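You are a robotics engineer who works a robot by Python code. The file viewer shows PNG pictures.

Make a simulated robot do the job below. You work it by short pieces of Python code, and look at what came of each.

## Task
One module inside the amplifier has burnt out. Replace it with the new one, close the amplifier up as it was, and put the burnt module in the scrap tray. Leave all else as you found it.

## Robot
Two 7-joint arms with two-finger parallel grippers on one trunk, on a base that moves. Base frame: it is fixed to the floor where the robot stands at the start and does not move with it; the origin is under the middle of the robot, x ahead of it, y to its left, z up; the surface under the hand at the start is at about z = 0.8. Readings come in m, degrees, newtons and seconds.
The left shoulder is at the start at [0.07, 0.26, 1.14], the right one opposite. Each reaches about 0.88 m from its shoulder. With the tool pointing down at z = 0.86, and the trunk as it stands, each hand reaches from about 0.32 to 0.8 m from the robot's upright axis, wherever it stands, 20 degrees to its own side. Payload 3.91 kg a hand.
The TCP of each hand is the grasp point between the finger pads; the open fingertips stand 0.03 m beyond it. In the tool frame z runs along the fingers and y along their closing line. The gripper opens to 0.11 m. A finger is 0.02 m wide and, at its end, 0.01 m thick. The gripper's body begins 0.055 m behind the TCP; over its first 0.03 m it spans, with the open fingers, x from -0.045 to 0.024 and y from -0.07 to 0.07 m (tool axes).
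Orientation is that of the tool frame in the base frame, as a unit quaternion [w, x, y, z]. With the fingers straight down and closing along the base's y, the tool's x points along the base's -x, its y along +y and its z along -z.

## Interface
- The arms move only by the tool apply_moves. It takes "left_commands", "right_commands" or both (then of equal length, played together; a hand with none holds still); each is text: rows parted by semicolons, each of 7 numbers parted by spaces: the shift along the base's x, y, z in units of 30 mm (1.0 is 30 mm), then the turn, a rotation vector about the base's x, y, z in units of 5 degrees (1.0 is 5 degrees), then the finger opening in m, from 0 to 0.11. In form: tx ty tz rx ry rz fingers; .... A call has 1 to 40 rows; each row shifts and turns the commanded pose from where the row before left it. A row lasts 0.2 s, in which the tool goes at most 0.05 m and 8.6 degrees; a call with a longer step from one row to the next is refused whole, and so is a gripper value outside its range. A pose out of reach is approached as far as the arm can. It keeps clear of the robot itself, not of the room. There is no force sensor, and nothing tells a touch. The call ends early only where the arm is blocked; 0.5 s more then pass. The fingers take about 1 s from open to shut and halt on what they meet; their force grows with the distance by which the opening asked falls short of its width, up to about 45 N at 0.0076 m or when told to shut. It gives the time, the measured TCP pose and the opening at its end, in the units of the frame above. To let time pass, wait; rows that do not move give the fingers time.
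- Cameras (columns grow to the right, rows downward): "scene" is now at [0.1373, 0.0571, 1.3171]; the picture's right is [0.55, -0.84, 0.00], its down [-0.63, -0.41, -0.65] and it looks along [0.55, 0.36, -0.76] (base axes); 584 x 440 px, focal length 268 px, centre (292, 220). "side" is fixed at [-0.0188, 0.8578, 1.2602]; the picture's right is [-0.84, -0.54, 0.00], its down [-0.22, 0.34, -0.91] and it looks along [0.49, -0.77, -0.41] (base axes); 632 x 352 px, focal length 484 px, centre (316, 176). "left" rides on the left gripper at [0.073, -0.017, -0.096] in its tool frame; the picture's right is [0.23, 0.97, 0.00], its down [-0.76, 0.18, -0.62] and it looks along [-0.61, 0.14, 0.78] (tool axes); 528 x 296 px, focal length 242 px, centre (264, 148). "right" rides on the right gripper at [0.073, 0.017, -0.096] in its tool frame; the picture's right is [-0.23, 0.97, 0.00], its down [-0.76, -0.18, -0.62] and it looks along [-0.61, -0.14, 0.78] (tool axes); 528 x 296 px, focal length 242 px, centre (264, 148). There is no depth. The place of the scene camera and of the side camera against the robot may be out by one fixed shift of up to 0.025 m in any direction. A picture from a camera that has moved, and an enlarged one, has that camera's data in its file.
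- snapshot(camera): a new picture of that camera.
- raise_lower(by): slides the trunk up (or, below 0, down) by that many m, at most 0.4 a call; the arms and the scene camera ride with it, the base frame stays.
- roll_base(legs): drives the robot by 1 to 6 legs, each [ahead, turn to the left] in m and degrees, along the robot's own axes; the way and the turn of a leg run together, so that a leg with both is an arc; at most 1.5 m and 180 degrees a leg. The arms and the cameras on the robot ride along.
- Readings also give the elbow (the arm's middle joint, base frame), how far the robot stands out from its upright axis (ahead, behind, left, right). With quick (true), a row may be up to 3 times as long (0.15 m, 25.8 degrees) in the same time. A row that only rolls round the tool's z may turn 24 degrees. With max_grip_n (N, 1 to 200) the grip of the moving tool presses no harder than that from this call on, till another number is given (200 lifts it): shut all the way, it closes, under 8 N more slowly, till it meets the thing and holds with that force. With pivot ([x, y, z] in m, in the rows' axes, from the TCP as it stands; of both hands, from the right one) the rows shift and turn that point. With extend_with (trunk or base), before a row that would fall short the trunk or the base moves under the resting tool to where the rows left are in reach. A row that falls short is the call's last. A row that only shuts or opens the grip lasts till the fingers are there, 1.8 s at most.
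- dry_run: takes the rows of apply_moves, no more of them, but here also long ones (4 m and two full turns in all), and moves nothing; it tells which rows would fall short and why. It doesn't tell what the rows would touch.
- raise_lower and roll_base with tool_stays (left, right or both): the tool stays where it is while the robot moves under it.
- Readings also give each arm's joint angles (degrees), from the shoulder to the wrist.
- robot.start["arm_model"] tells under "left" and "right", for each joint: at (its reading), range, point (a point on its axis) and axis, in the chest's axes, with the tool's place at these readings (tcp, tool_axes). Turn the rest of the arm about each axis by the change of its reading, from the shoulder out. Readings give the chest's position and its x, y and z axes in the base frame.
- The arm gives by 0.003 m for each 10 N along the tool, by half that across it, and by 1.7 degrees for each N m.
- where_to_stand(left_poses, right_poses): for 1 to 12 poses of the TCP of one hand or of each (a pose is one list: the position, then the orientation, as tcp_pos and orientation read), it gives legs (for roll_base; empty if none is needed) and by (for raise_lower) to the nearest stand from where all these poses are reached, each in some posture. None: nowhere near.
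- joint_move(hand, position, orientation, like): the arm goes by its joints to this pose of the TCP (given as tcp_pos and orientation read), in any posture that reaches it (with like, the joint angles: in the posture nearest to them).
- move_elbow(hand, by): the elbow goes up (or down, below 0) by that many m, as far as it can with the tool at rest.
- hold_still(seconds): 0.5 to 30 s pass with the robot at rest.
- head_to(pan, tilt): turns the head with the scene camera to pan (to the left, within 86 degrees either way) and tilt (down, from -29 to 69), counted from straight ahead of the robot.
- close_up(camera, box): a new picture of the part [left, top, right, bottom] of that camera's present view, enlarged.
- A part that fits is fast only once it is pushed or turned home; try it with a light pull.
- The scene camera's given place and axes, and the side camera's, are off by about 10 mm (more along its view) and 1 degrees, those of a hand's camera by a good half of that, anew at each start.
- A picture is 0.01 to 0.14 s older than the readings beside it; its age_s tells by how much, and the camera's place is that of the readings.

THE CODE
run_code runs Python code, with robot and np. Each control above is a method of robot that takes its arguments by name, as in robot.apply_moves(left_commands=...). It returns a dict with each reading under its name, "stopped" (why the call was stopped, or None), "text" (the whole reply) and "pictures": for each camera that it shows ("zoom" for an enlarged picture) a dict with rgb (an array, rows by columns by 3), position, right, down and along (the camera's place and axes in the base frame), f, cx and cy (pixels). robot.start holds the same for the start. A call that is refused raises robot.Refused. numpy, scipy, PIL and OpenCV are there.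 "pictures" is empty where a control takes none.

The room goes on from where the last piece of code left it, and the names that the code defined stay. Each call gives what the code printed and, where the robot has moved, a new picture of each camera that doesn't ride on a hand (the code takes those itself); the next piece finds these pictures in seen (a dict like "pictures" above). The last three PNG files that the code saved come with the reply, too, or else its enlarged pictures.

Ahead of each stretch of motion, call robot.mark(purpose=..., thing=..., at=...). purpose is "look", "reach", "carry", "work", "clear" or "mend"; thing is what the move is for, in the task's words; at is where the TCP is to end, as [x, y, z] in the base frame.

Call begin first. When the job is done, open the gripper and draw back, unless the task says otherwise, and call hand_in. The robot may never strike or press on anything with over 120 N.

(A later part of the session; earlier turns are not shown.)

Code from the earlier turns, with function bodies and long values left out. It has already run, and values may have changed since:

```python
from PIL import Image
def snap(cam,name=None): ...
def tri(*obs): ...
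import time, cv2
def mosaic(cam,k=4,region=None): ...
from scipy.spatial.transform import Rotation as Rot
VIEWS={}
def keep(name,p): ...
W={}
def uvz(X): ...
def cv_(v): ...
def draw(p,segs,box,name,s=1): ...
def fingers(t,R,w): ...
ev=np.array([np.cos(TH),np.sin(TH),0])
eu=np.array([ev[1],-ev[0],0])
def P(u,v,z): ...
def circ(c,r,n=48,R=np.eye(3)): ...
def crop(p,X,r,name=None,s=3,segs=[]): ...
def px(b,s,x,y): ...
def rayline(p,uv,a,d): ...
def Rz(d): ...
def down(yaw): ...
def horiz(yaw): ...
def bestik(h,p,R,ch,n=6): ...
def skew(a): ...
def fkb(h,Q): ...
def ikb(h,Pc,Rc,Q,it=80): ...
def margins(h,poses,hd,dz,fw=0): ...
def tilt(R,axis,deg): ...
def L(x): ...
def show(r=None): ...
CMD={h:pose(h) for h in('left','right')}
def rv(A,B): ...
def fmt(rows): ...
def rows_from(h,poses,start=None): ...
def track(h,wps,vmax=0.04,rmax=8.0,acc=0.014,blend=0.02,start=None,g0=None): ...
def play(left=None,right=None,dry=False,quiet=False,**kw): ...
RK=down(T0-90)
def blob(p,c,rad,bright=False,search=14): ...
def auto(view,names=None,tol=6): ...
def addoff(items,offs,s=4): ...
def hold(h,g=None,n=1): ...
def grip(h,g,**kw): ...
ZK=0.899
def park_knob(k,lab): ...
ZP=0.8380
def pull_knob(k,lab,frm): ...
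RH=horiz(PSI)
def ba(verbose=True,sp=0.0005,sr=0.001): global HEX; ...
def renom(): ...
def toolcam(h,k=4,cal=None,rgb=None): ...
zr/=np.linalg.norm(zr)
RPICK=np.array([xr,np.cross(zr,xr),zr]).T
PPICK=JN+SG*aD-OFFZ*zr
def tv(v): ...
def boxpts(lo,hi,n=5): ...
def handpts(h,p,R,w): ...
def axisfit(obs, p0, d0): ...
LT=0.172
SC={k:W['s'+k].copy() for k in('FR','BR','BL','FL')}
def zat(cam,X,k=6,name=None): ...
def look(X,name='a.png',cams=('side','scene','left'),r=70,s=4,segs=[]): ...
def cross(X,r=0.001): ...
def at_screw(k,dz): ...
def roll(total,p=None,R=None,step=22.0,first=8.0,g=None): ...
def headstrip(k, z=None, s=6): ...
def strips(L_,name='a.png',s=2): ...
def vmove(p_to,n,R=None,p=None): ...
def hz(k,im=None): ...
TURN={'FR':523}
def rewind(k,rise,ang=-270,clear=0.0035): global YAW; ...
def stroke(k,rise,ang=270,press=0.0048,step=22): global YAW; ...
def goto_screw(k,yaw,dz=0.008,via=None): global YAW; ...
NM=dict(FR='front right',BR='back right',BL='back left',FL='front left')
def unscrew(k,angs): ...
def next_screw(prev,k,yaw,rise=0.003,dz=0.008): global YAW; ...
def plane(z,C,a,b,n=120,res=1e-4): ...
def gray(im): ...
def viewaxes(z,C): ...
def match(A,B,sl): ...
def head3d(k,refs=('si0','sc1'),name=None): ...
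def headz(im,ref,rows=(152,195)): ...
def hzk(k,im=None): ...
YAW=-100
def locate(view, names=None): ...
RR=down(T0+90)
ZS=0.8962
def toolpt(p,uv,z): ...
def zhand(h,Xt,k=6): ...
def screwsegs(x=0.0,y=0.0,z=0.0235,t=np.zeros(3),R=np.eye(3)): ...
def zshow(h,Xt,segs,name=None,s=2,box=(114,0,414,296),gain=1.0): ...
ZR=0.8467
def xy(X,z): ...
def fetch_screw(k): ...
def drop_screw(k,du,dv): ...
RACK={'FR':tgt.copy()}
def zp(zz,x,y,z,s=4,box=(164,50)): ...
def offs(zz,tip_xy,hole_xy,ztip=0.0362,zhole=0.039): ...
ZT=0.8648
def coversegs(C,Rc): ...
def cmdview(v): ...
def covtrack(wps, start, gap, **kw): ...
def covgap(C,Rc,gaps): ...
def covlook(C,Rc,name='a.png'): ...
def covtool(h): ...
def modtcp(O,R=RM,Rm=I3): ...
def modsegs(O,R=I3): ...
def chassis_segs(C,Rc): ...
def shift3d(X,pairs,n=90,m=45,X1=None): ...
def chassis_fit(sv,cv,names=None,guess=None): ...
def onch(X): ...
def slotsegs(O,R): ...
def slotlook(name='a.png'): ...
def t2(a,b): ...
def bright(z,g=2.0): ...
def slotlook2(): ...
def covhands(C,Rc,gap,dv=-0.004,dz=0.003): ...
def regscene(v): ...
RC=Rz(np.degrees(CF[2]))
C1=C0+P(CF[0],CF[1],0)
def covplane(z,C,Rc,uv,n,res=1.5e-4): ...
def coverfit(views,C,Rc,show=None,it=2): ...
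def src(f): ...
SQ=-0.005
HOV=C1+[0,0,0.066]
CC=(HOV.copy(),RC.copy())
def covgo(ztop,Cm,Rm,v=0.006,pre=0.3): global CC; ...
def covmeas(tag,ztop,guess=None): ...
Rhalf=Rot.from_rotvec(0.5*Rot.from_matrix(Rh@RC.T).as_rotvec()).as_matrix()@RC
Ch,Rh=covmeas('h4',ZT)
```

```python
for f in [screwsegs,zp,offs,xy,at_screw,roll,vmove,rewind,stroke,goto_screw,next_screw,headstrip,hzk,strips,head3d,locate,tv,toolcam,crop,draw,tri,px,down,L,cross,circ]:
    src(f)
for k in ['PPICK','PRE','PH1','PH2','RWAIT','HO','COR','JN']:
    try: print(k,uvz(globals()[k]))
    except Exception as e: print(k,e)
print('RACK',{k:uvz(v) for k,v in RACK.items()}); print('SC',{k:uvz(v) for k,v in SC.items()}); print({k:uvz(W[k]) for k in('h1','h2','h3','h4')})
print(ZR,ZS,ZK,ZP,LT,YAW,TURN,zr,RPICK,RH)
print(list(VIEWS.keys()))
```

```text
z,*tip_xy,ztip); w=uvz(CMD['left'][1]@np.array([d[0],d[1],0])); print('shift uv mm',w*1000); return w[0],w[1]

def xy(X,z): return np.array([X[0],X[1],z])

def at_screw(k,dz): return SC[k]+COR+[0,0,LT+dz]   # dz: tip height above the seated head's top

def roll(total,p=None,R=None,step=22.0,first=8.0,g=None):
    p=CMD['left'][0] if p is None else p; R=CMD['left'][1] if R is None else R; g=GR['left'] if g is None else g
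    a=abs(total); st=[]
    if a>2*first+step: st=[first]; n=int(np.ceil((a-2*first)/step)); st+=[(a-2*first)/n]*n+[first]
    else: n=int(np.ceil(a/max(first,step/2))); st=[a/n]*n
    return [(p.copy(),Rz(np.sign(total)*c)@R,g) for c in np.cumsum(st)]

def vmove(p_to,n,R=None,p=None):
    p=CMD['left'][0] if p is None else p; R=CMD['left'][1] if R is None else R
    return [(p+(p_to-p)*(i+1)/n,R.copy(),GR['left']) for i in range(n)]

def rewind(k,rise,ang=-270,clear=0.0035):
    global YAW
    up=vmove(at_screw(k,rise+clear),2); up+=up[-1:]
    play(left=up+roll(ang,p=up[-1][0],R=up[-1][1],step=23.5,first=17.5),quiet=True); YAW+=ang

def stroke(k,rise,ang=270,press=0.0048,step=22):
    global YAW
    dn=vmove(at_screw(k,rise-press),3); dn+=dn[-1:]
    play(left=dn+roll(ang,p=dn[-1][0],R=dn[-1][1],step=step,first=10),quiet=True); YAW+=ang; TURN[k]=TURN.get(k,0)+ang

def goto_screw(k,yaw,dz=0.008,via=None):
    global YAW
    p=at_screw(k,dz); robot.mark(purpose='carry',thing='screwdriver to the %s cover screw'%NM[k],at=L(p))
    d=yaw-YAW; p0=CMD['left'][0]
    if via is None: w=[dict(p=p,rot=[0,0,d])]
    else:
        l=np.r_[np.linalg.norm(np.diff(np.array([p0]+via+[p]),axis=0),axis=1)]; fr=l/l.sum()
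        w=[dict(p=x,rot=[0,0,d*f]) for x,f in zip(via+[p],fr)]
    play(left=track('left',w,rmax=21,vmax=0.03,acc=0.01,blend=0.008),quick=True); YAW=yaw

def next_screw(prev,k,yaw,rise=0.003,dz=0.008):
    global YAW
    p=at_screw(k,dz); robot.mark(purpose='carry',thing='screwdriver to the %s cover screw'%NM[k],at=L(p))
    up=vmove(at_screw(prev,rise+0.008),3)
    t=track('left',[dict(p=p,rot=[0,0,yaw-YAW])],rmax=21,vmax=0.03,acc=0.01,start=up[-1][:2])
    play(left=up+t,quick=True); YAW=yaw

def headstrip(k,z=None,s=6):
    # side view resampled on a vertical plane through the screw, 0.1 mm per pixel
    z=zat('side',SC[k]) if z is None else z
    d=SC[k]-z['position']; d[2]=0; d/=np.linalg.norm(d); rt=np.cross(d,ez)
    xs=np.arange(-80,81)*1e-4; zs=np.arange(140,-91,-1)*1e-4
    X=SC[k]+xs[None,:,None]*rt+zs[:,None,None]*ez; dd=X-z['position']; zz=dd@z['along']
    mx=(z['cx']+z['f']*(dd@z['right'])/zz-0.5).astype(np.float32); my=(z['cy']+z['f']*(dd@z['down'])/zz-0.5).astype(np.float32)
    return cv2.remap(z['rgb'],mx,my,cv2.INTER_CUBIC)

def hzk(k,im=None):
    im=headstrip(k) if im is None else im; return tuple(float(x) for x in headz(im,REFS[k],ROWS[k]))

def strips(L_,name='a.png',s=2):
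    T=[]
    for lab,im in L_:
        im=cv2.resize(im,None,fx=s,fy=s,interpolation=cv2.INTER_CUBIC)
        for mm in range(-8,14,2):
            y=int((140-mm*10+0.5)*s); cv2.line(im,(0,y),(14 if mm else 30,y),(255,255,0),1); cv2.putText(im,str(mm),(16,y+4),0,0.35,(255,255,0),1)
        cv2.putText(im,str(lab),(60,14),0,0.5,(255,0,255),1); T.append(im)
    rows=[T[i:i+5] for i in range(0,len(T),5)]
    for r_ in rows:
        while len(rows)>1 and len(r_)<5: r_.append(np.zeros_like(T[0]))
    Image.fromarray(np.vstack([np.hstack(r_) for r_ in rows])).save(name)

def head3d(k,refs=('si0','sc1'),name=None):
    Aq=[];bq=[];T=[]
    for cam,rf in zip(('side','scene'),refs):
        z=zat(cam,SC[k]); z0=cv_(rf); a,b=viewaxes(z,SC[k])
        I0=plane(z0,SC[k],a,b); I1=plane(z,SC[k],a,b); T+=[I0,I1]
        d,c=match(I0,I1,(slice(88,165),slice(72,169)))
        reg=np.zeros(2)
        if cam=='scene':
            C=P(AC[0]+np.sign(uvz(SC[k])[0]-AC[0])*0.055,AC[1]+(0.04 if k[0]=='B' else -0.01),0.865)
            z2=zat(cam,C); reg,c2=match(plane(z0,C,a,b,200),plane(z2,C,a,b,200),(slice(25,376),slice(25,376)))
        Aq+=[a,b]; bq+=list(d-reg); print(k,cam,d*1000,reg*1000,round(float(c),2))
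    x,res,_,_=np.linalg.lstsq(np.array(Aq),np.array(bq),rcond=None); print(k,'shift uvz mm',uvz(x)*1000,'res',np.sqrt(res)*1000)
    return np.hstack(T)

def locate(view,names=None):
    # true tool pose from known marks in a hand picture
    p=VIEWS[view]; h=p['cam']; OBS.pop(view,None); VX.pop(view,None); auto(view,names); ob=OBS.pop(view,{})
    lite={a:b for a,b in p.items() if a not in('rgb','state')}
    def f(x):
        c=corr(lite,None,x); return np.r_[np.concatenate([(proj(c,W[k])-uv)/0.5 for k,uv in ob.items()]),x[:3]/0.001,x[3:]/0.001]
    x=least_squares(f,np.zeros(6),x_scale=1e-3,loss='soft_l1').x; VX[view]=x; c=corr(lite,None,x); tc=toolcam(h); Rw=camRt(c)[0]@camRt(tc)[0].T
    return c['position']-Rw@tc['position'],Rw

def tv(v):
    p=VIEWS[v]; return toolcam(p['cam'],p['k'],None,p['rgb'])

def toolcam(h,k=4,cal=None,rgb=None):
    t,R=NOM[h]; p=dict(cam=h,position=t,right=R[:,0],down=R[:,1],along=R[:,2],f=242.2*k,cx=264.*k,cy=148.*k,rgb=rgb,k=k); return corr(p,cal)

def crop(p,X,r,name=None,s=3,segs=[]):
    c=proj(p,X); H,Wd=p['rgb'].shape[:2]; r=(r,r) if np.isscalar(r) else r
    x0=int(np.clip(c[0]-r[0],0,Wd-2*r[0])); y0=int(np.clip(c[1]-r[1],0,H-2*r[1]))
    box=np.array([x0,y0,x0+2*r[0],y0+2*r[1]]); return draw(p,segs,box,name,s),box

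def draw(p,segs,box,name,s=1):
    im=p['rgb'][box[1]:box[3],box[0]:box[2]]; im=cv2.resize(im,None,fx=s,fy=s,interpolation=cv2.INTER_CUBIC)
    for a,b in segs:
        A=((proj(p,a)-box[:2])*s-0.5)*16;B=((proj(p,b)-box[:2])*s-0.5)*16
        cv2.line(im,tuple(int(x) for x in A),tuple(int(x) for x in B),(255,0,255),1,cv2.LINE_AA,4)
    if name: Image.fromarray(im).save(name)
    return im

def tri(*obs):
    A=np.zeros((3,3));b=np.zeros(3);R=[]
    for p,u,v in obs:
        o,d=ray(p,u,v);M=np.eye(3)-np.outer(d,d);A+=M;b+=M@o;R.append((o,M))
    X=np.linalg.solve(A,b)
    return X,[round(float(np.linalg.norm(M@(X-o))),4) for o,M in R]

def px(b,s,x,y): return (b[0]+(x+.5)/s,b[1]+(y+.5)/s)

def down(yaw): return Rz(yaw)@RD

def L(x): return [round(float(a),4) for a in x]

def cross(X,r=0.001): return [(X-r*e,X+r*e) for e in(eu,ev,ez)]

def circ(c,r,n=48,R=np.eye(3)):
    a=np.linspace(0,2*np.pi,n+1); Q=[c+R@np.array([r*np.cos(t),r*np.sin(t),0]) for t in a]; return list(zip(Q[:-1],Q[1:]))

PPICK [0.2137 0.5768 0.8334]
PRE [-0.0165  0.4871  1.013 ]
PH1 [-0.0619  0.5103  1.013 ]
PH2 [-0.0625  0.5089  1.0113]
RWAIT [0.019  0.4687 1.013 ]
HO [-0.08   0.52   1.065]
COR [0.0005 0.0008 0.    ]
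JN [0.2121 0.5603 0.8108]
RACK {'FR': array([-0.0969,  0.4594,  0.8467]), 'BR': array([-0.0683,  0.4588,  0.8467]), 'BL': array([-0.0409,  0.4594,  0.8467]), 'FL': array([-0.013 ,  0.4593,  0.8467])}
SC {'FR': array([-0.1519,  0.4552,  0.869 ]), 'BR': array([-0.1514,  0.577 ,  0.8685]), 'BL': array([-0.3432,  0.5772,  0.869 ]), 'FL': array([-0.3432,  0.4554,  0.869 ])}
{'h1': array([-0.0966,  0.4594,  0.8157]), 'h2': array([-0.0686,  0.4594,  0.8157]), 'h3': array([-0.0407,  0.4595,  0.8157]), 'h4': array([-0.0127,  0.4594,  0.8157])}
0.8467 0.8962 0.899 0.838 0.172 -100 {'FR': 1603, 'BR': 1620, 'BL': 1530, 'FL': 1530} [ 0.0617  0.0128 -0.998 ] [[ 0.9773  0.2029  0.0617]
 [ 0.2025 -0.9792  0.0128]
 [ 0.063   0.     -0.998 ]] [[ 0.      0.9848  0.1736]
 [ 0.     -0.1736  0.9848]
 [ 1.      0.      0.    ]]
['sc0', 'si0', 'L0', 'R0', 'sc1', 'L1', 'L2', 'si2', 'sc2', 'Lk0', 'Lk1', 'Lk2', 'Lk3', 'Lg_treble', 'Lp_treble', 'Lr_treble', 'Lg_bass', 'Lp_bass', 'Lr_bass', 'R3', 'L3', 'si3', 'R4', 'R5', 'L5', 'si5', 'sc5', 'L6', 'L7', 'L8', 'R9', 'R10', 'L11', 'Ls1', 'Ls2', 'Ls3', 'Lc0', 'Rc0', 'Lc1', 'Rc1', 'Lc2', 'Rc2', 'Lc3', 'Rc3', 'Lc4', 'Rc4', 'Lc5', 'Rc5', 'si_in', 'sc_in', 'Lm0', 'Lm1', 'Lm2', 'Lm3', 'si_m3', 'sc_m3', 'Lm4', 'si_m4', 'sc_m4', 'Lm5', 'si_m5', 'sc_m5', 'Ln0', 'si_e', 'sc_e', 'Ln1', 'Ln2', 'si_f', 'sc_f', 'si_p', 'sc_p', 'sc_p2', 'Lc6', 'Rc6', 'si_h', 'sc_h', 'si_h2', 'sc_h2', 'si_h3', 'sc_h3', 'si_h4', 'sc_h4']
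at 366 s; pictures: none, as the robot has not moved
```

```python
a,b=covgap(CC[0],CC[1],[-0.002,0.001,0.004,0.007])
upL=a[-1][0]+P(-0.004,0,0.052); upR=b[-1][0]+P(0.004,0,0.052)
a+=track('left',[dict(p=upL,R=RK)],vmax=0.02,start=a[-1][:2]); b+=track('right',[dict(p=upR,R=RR)],vmax=0.02,start=b[-1][:2])
robot.mark(purpose='clear',thing='cover',at=L(upL))
play(left=a,right=b)
keep('si_k',mosaic('side',6,(158,175,340,352))); keep('sc_k',mosaic('scene',6,(170,160,365,290))); regscene('sc_k')
Ck,Rk=coverfit([cv_('si_k'),cv_('sc_k')],C1,RC); print('off mm',np.round(uvz(Ck-C1)*1000,2))
OPS=0.017
hv=xy(RACK['FR'],0.862)
tl=track('left',[dict(p=P(-0.33,0.505,0.94),g=0.07),dict(p=P(-0.13,0.464,0.935),g=OPS),dict(p=xy(hv,0.91)),dict(p=hv,v=0.02)],vmax=0.04,blend=0.015)
PAP=PPICK-0.075*zr
tr=track('right',[dict(p=P(-0.08,0.52,0.95)),dict(p=PAP+[0,0,0.02],R=RPICK,g=0.048)],vmax=0.042,rmax=8,blend=0.015)
print(len(tl),len(tr))
play(left=tl,right=tr,dry=True)
```

```text
left 8 rows; uvz [-0.3716  0.5123  0.9171] err mm [-1.9 -0.5 -2.3] deg [ 0.39 -0.14  0.26] w 0.09 q [114.3, 38.5, -123.4, 98.9, -69.4, 15.7, 53.5] t 369.1
right 8 rows; uvz [-0.1185  0.5125  0.9175] err mm [-1.5 -0.5 -2. ] deg [-0.18 -0.14 -0.15] w 0.09 q [108.2, -15.3, -112.9, 70.7, -69.2, 25.8, 91.7] t 369.1
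sc_k median shift [ 0.0822 -0.1265] 9 of 10
patches [6, 8] rms 0.07 mm C [-0.2444  0.5158  0.8648] rot uvz deg [-0.0498 -0.0067 -0.2507]
off mm [ 0.48 -0.33  0.01]
12 15
15 rows: every row is in reach
at 369 s; pictures: scene, side, 1208_zoom.png, 1209_zoom.png, 1210_zoom.png
```

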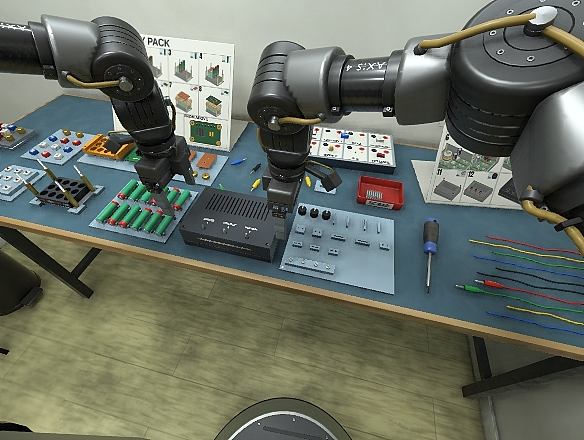

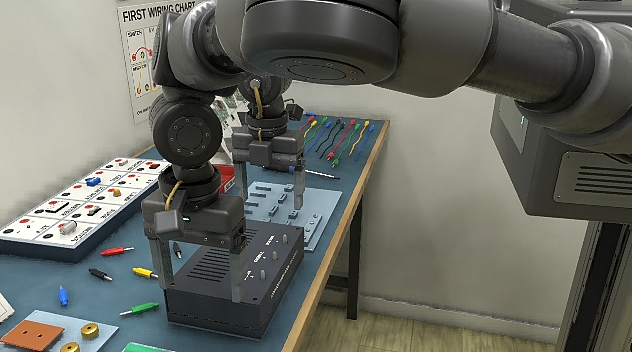

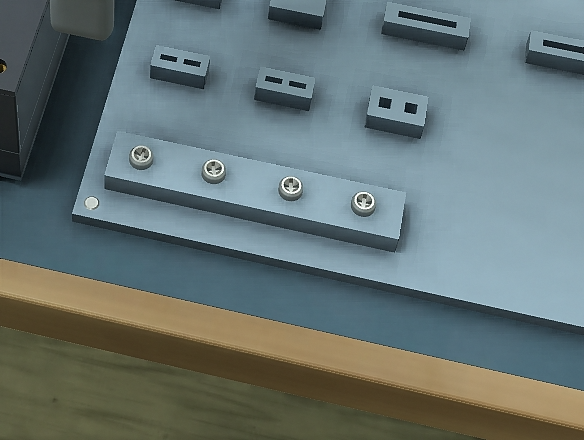

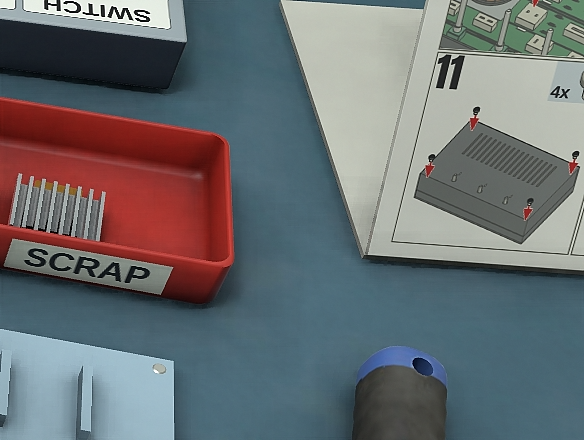

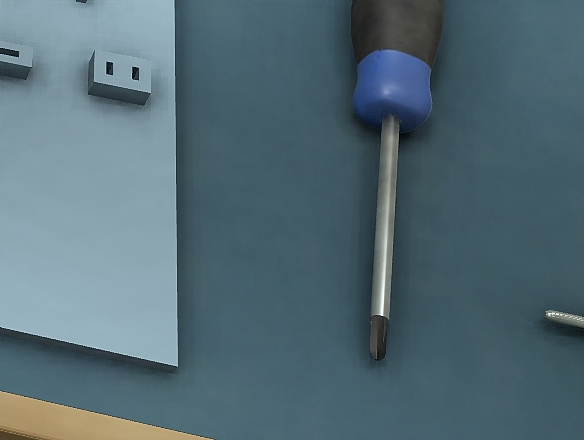

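```python
HL={k:Ck+Rk@P(a*.0958,b*.0609,0) for k,a,b in(('FR',1,-1),('BR',1,1),('BL',-1,1),('FL',-1,-1))}
T=[]
for cam in('side','scene'):
    row=[]
    for k in HL:
        z=zat(cam,HL[k]); im=plane(bright(z,1.6),HL[k],eu,ev,100,1e-4); row.append(cv2.resize(im,None,fx=2,fy=2,interpolation=cv2.INTER_CUBIC))
    T.append(np.hstack(row))
Image.fromarray(np.vstack(T)).save('a.png')
T=[]
for v0,v1 in(('si_f','si_k'),('sc_f','sc_k')):
    for v in(v0,v1):
        row=[]
        for a in(-1,1):
            X=C1+RC@P(a*.105,-.07,-0.058); z=cv_(v); aa,bb=viewaxes(z,X); im=plane(bright(z,1.6),X,aa,bb,150,1e-4); 
            cv2.line(im,(150,0),(150,20),(255,0,255)); cv2.line(im,(0,150),(20,150),(255,0,255)); row.append(im)
        T.append(np.hstack(row))
Image.fromarray(cv2.resize(np.hstack([np.vstack(T[:2]),np.vstack(T[2:])]),None,fx=1.5,fy=1.5)).save('b.png')
for v0,v1 in(('si_f','si_k'),('sc_f','sc_k')):
    for a in(-1,1):
        X=C1+RC@P(a*.105,-.07,-0.058); aa,bb=viewaxes(cv_(v0),X)
        print(v0,a,match(plane(cv_(v0),X,aa,bb,150),plane(cv_(v1),X,aa,bb,150),(slice(110,270),slice(60,240))),uvz(aa),uvz(bb))
```

```text
si_f -1 (array([0., 0.]), np.float32(0.8873052)) [ 0.39   -0.9208  0.    ] [0.6199 0.2626 0.7394]
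si_f 1 (array([ 0.    , -0.0001]), np.float32(0.9066717)) [ 0.2813 -0.9596  0.    ] [0.5264 0.1543 0.8361]
sc_f -1 (array([ 0.    , -0.0001]), np.float32(0.98738724)) [0.6805 0.7328 0.    ] [-0.5644  0.5241  0.6378]
sc_f 1 (array([0.    , 0.0001]), np.float32(0.94123876)) [0.9384 0.3455 0.    ] [-0.2962  0.8044  0.515 ]
at 369 s; pictures: a.png, b.png
```

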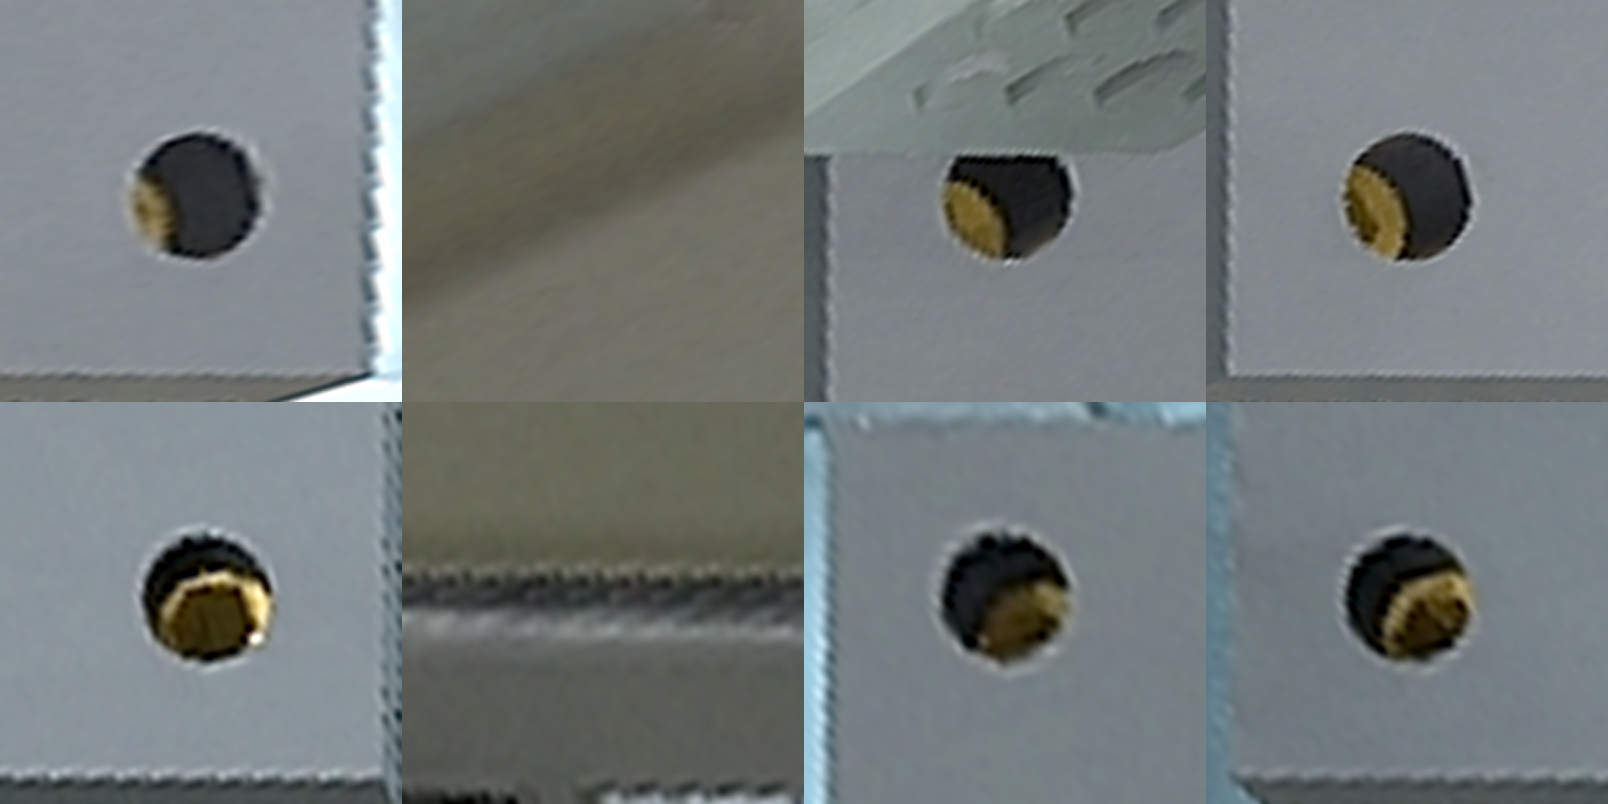

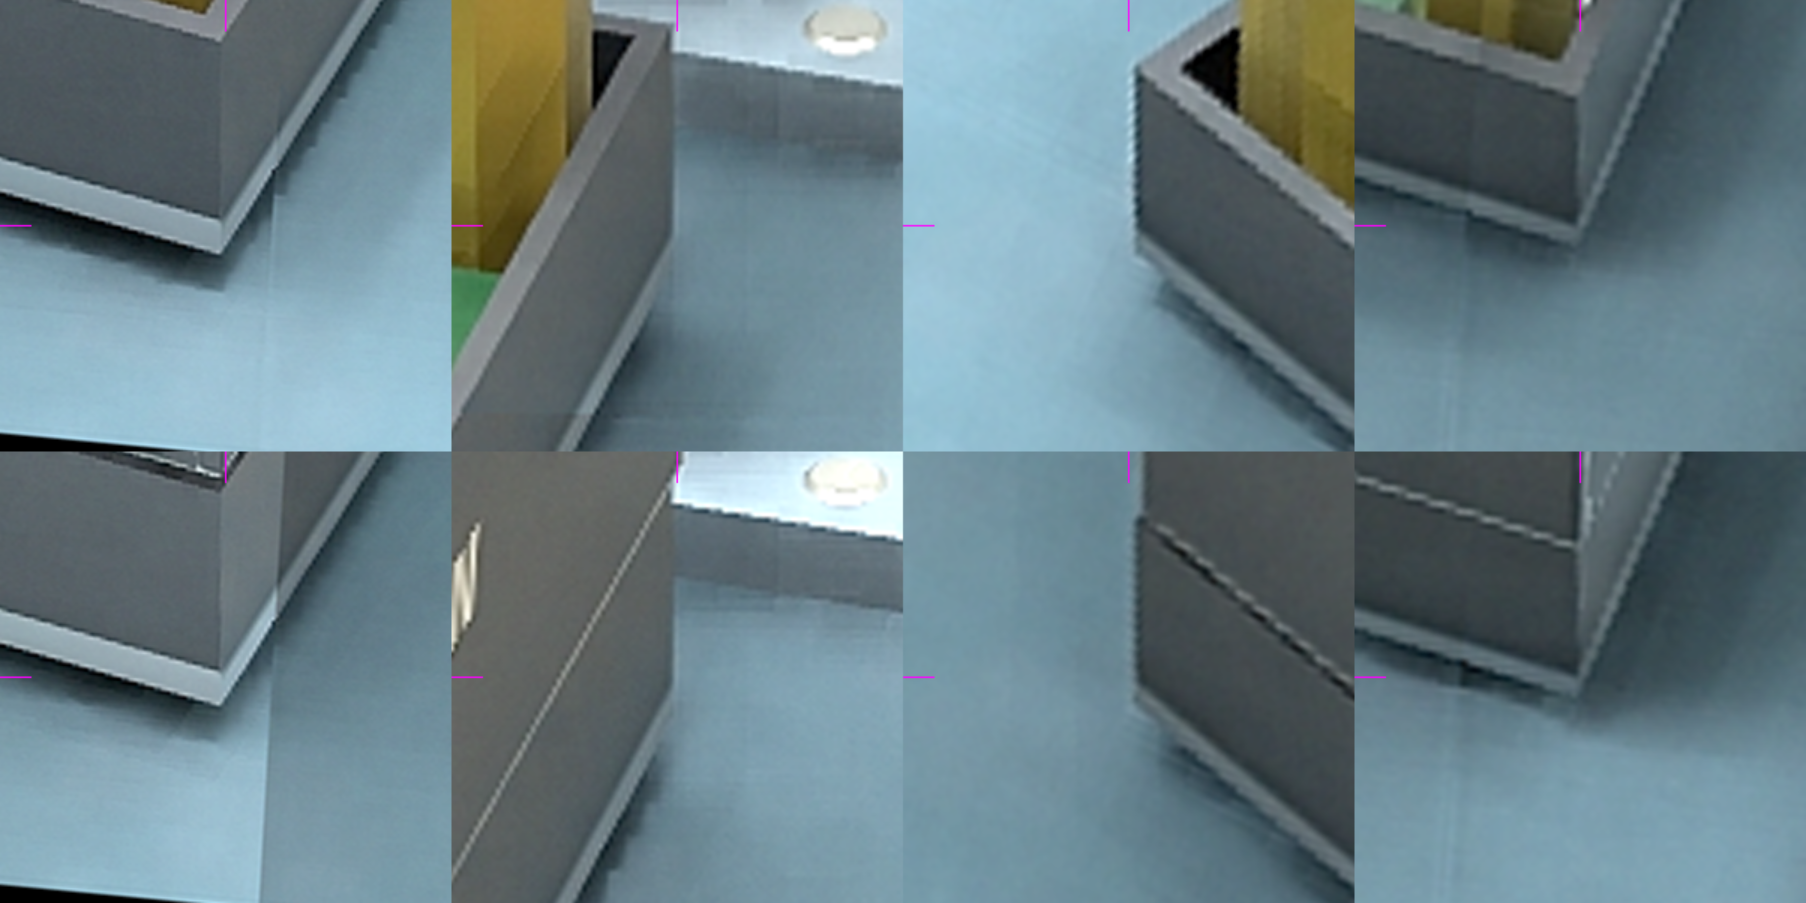

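```python
T=[]
for cam,ks in(('left',('BL','FL')),('right',('FR','BR'))):
    row=[]
    for k in ks:
        z=zat(cam,HL[k]); im=plane(bright(z,1.6),HL[k],eu,ev,100,1e-4); row.append(cv2.resize(im,None,fx=2,fy=2,interpolation=cv2.INTER_CUBIC))
    T+=row
Image.fromarray(np.hstack(T)).save('a.png')
l=mosaic('left',2); r_=mosaic('right',2); Image.fromarray(np.vstack([l['rgb'],r_['rgb']])).save('b.png')
```

```text
at 369 s; pictures: a.png, b.png
```

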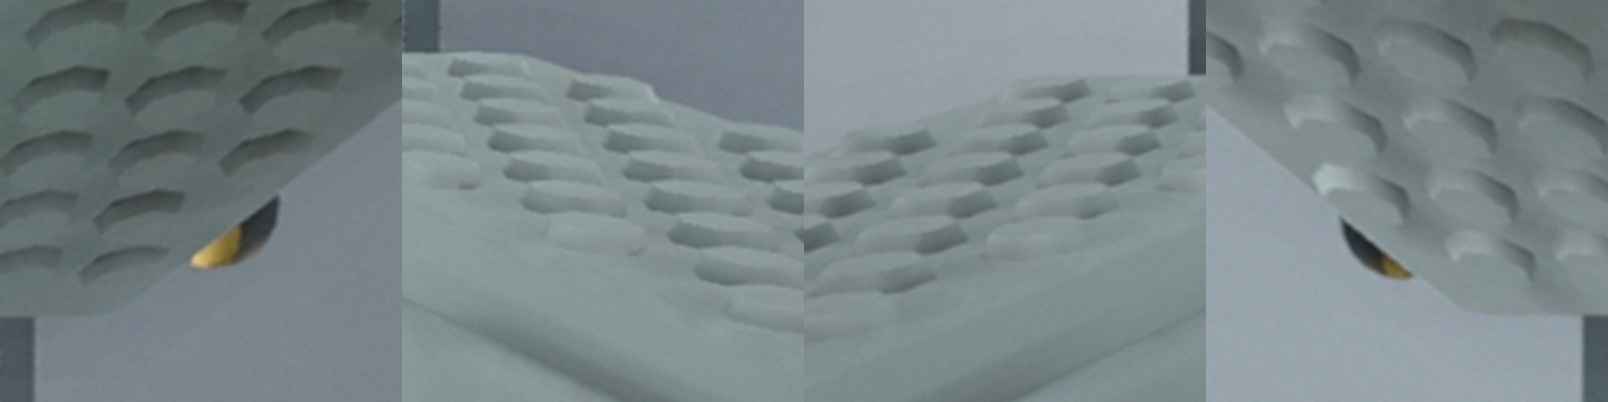

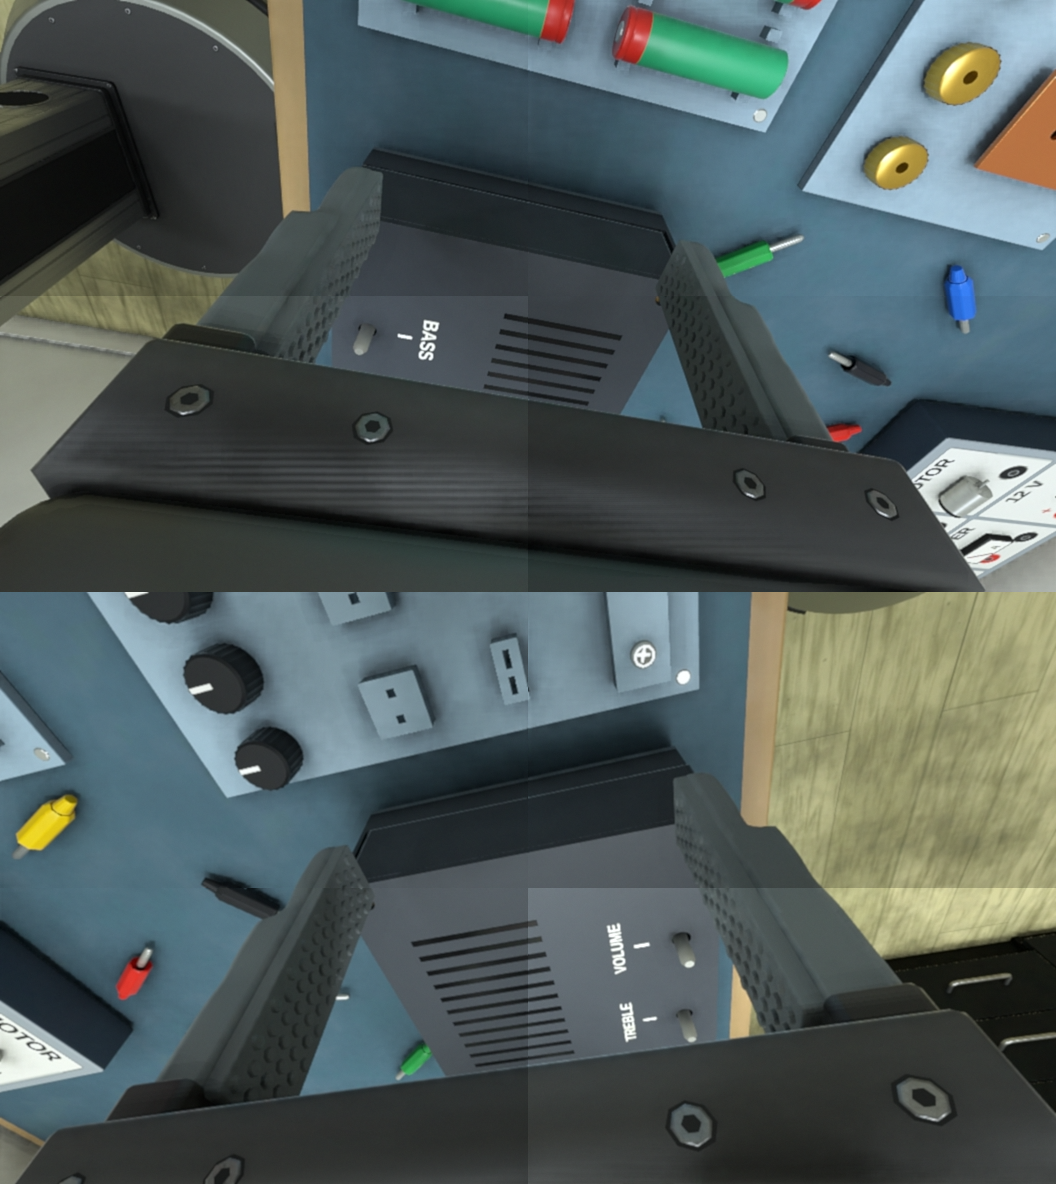

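```python
robot.mark(purpose='reach',thing='first cover screw in the rack',at=L(xy(RACK['FR'],0.8462)))
play(left=tl,right=tr)
def rackview(tag,dz,name='a.png'):
    # hand-camera picture of the screw under the fingers; dz: height of the TCP above the grasp
    keep(tag,mosaic('left',4)); t,R=locate(tag); print('true TCP - cmd mm',np.round(uvz(t-CMD['left'][0])*1000,2),'deg',np.round(np.degrees(uvz(rv(CMD['left'][1],R))),2))
    zz,im=zshow('left',np.array([0,0,0.028+dz]),screwsegs(z=0.0265+dz)[:64],name,s=4,box=(164,50,364,250)); return t,R,zz
t,R,zz=rackview('Lq1',0.862-0.8462)
z=zat('left',HL['FR']); im=plane(bright(z,1.6),HL['FR'],eu,ev,100,1e-4); Image.fromarray(cv2.resize(im,None,fx=4,fy=4,interpolation=cv2.INTER_CUBIC)).save('b.png'); print(uvz(z['position']-HL['FR']))
Image.fromarray(VIEWS['Lq1']['rgb'][::2,::2]).save('c.png')
```

```text
left 15 rows; uvz [-0.0993  0.4595  0.8622] err mm [-2.4  0.1  0.2] deg [ 0.07 -0.09  0.01] w 0.0168 q [103.9, 7.4, -113.1, 105.9, -65.8, 7.6, 92.9] t 372.6
right 15 rows; uvz [0.2116 0.5726 0.9271] err mm [-1.6  0.5 -1.2] deg [-0.36  0.17 -0.1 ] w 0.048 q [116.0, 28.7, -125.0, 100.3, -64.0, 15.3, -10.8] t 372.6
Lq1 median shift [ 3.0056 -0.4008] 4 of 5
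true TCP - cmd mm [-2.14  0.82  0.48] deg [-0.11 -0.05 -0.03]
[-0.026  -0.012   0.0985]
at 373 s; pictures: scene, side, a.png, b.png, c.png
```

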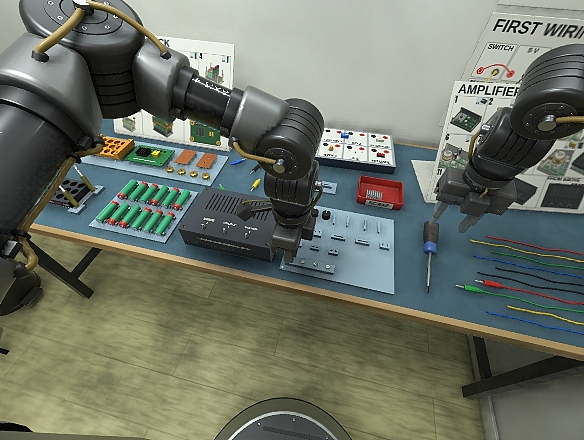

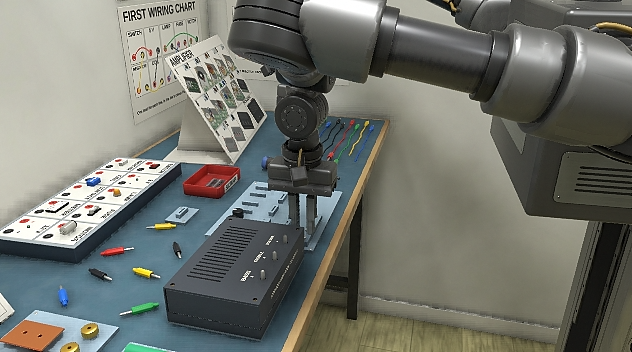

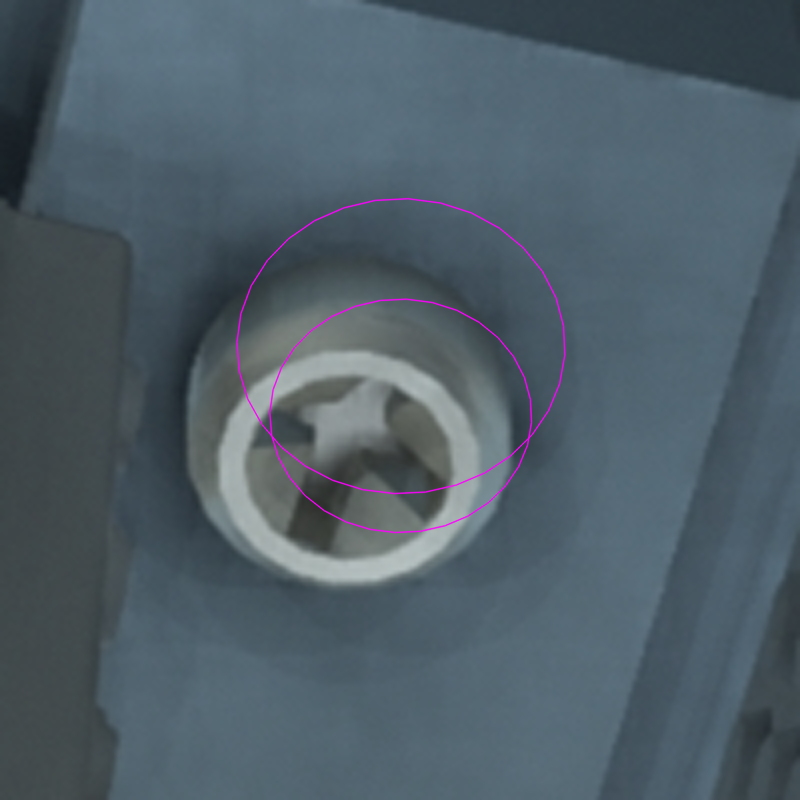

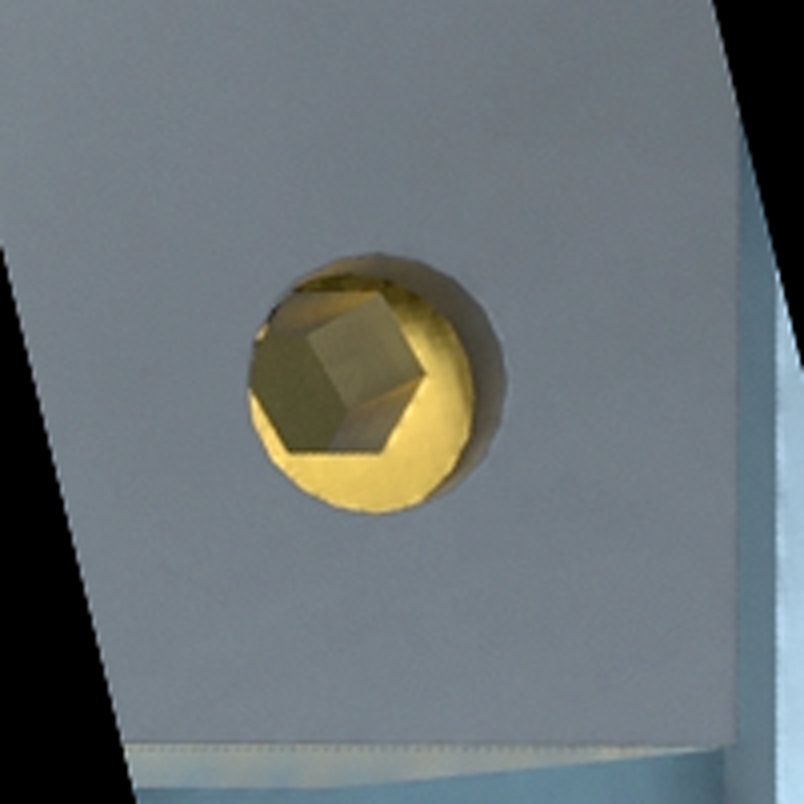

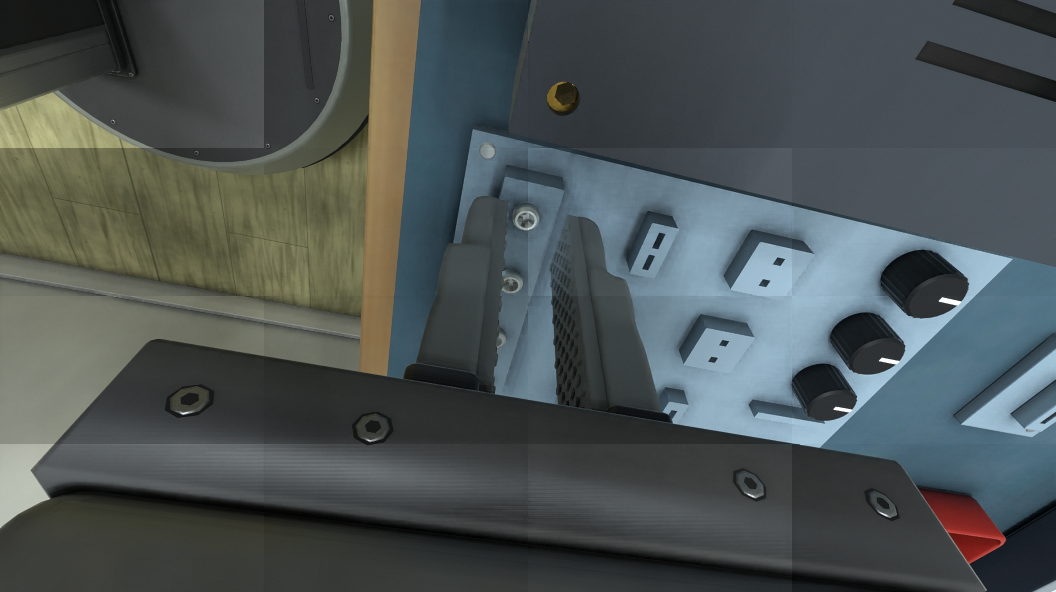

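```python
TX=np.array([1.,0,0]); TY=np.array([0,1.,0])
def ringfit(zz,zt,guess=(0,0),n=70,ro=0.00365,ri=0.00285):
    # centre of the head's bright top ring in the tool plane z=zt, and the cross angle in the tool frame
    im=plane(zz,np.array([guess[0],guess[1],zt]),TX,TY,n*2,0.5e-4); g=gray(im).astype(np.float32)
    m=84; yy,xx=np.mgrid[-m:m+1,-m:m+1]; rr=np.hypot(xx,yy)*0.5e-4
    T=((rr<ro)&(rr>ri)).astype(np.float32); Tn=(((rr>=ro)&(rr<ro+0.0005))|((rr<=ri)&(rr>ri-0.0005))).astype(np.float32)
    K=T/T.sum()-Tn/Tn.sum(); s=cv2.matchTemplate(g,K,cv2.TM_CCORR); iy,ix=np.unravel_index(s.argmax(),s.shape)
    c=np.array([guess[0]+(ix+m-2*n)*0.5e-4,guess[1]-(iy+m-2*n)*0.5e-4,zt])
    return c,float(s.max())
def ringshow(zz,c,gain=1.6):
    # top view of the head: bench u to the right, v up
    R=CMD['left'][1]; im=plane(bright(zz,gain),c,R.T@eu,R.T@ev,200,0.3e-4); cv2.circle(im,(200,200),122,(255,0,255),1); return im
def tow(d): return CMD['left'][1]@np.array([d[0],d[1],0])
c,s_=ringfit(zz,0.8625-0.8197); print(c*1000,s_,uvz(tow(c))*1000)
Image.fromarray(ringshow(zz,c)).save('b.png')
G=xy(CMD['left'][0]+tow(c),0.8457)
play(left=track('left',[dict(p=xy(G,0.854),v=0.006),dict(p=G,v=0.004)],blend=0.002,acc=0.004))
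t,R,zz=rackview('Lq2',0.0)
c,s_=ringfit(zz,0.0265); print(c*1000,s_)
look(xy(G,0.818),'c.png',cams=('side','scene'),r=90,s=4)
```

```text
[-2.15 -0.95 42.8 ] 60.339378356933594 [ 2.15 -0.95 -0.  ]
left 4 rows; uvz [-0.0956  0.4589  0.8452] err mm [-0.9  0.4 -0.5] deg [ 0.07 -0.09  0.01] w 0.0168 q [102.0, 6.6, -113.8, 105.0, -65.3, 6.0, 92.8] t 373.7
Lq2 median shift [-6.1895  1.8074] 4 of 5
true TCP - cmd mm [-0.68  1.    0.56] deg [-0.05 -0.15 -0.  ]
[ 1.55 -0.1  26.5 ] 45.816749572753906
at 374 s; pictures: scene, side, b.png, a.png, c.png
```

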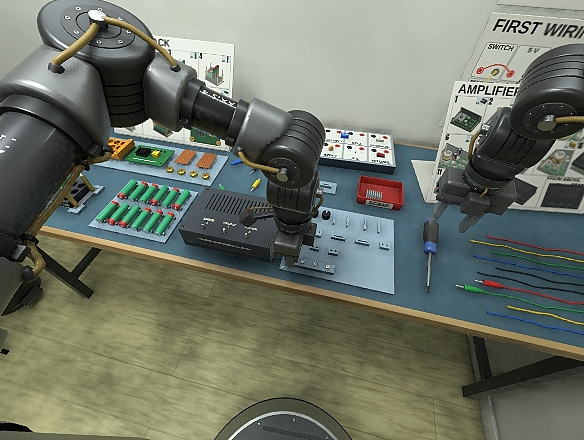

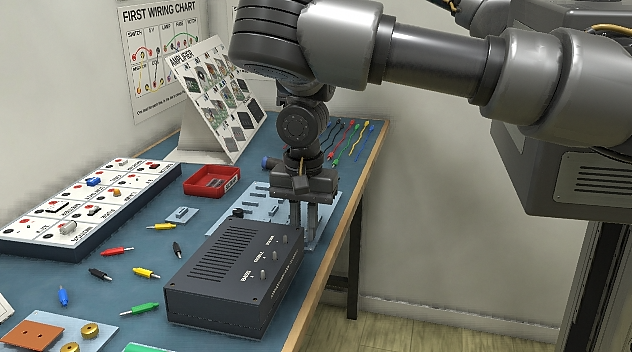

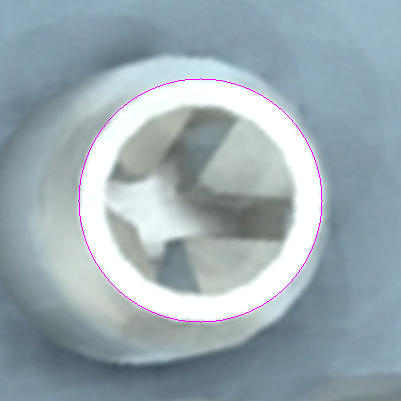

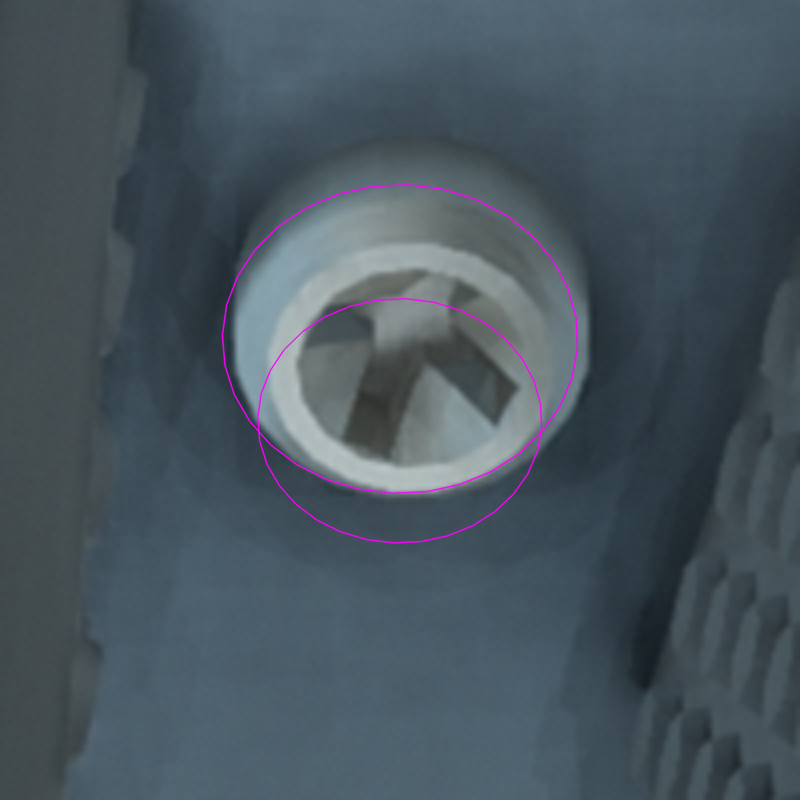

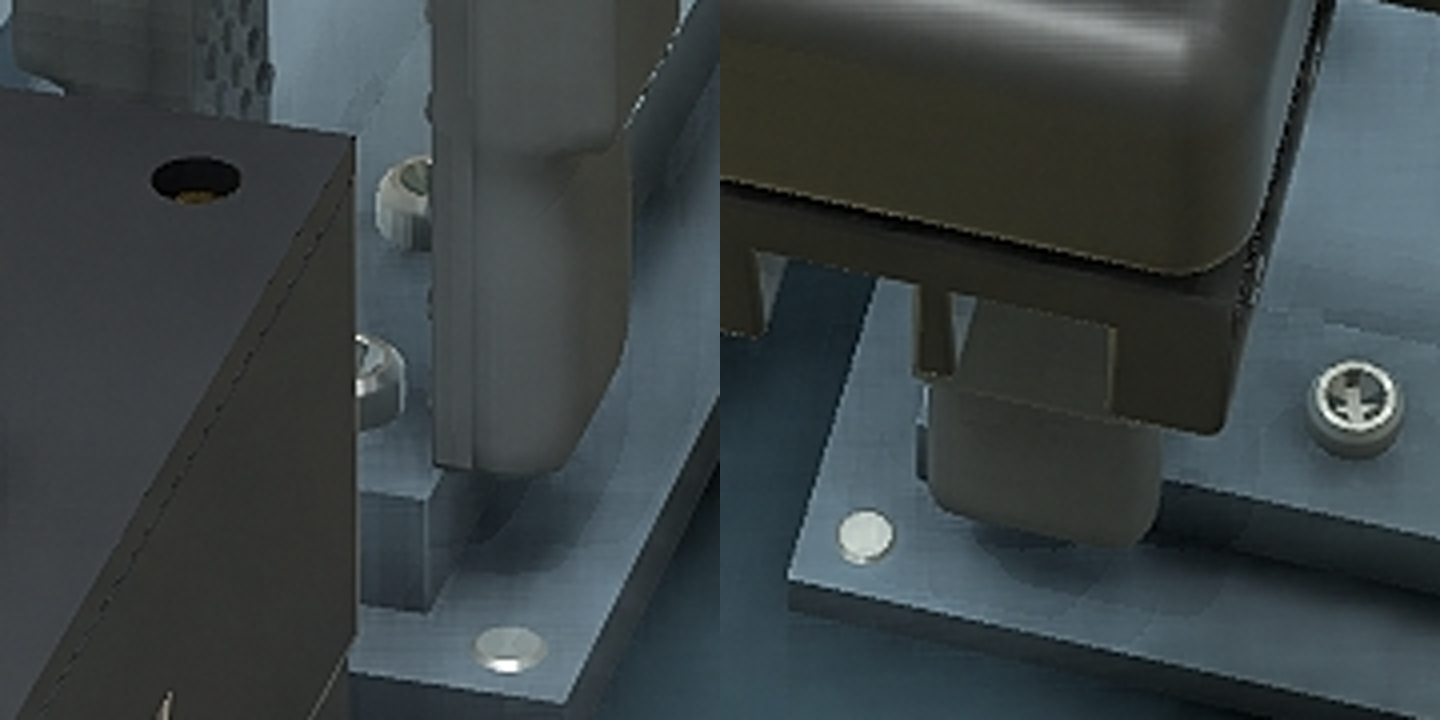

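```python
grip('left',0.0,max_grip_n=12)
zz=zhand('left',np.array([0,0,0.028])); c0,_=ringfit(zz,0.0265); print('in grip',c0*1000)
POST={k:C1+RC@P(a*.0958,b*.0609,0) for k,a,b in(('FR',1,-1),('BR',1,1),('BL',-1,1),('FL',-1,-1))}
AIM={k:0.5*(POST[k]+HL[k]) for k in POST}
ZHOV=ZT+0.039+0.003
def carry_screw(k,c0,err=P(-0.0007,0.0008,0),via=[]):
    p0=CMD['left'][0]; T=xy(AIM[k]-tow(c0)-err,ZHOV)
    robot.mark(purpose='carry',thing='cover screw to the %s hole'%NM[k],at=L(xy(T,0.8985)))
    w=[dict(p=xy(p0,0.860),v=0.006),dict(p=xy(p0,0.928),v=0.03)]+[dict(p=x) for x in via]+[dict(p=xy(T,0.928)),dict(p=T,v=0.008)]
    play(left=track('left',w,vmax=0.035,acc=0.008,blend=0.008))
carry_screw('FR',c0)
def holeview(name='a.png'):
    zz=zhand('left',np.array([0,0,0.035]),4); c,_=ringfit(zz,0.0265); print('head in grip',c*1000)
    zz,im=zshow('left',np.array([0,0,0.035]),screwsegs(c[0],c[1],0.0265),name,s=4,box=(164,20,364,250),gain=1.3); return zz,c
zz,c=holeview()
look(xy(AIM['FR'],0.869),'c.png',cams=('side','scene'),r=70,s=5)
```

```text
left 1 rows; uvz [-0.0962  0.4587  0.8452] err mm [-1.5  0.2 -0.5] deg [ 0.07 -0.09  0.01] w 0.0084 q [102.0, 6.7, -113.8, 105.1, -65.4, 5.8, 92.8] t 374.7
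in grip [ 0.8  0.2 26.5]
left 12 rows; uvz [-0.1487  0.4542  0.9057] err mm [-1.2  0.3 -1.1] deg [ 0.   -0.    0.01] w 0.0084 q [108.9, 15.6, -111.1, 112.9, -68.4, 10.7, 91.6] t 377.5
head in grip [ 0.9  0.  26.5]
at 378 s; pictures: scene, side, a.png, c.png
```

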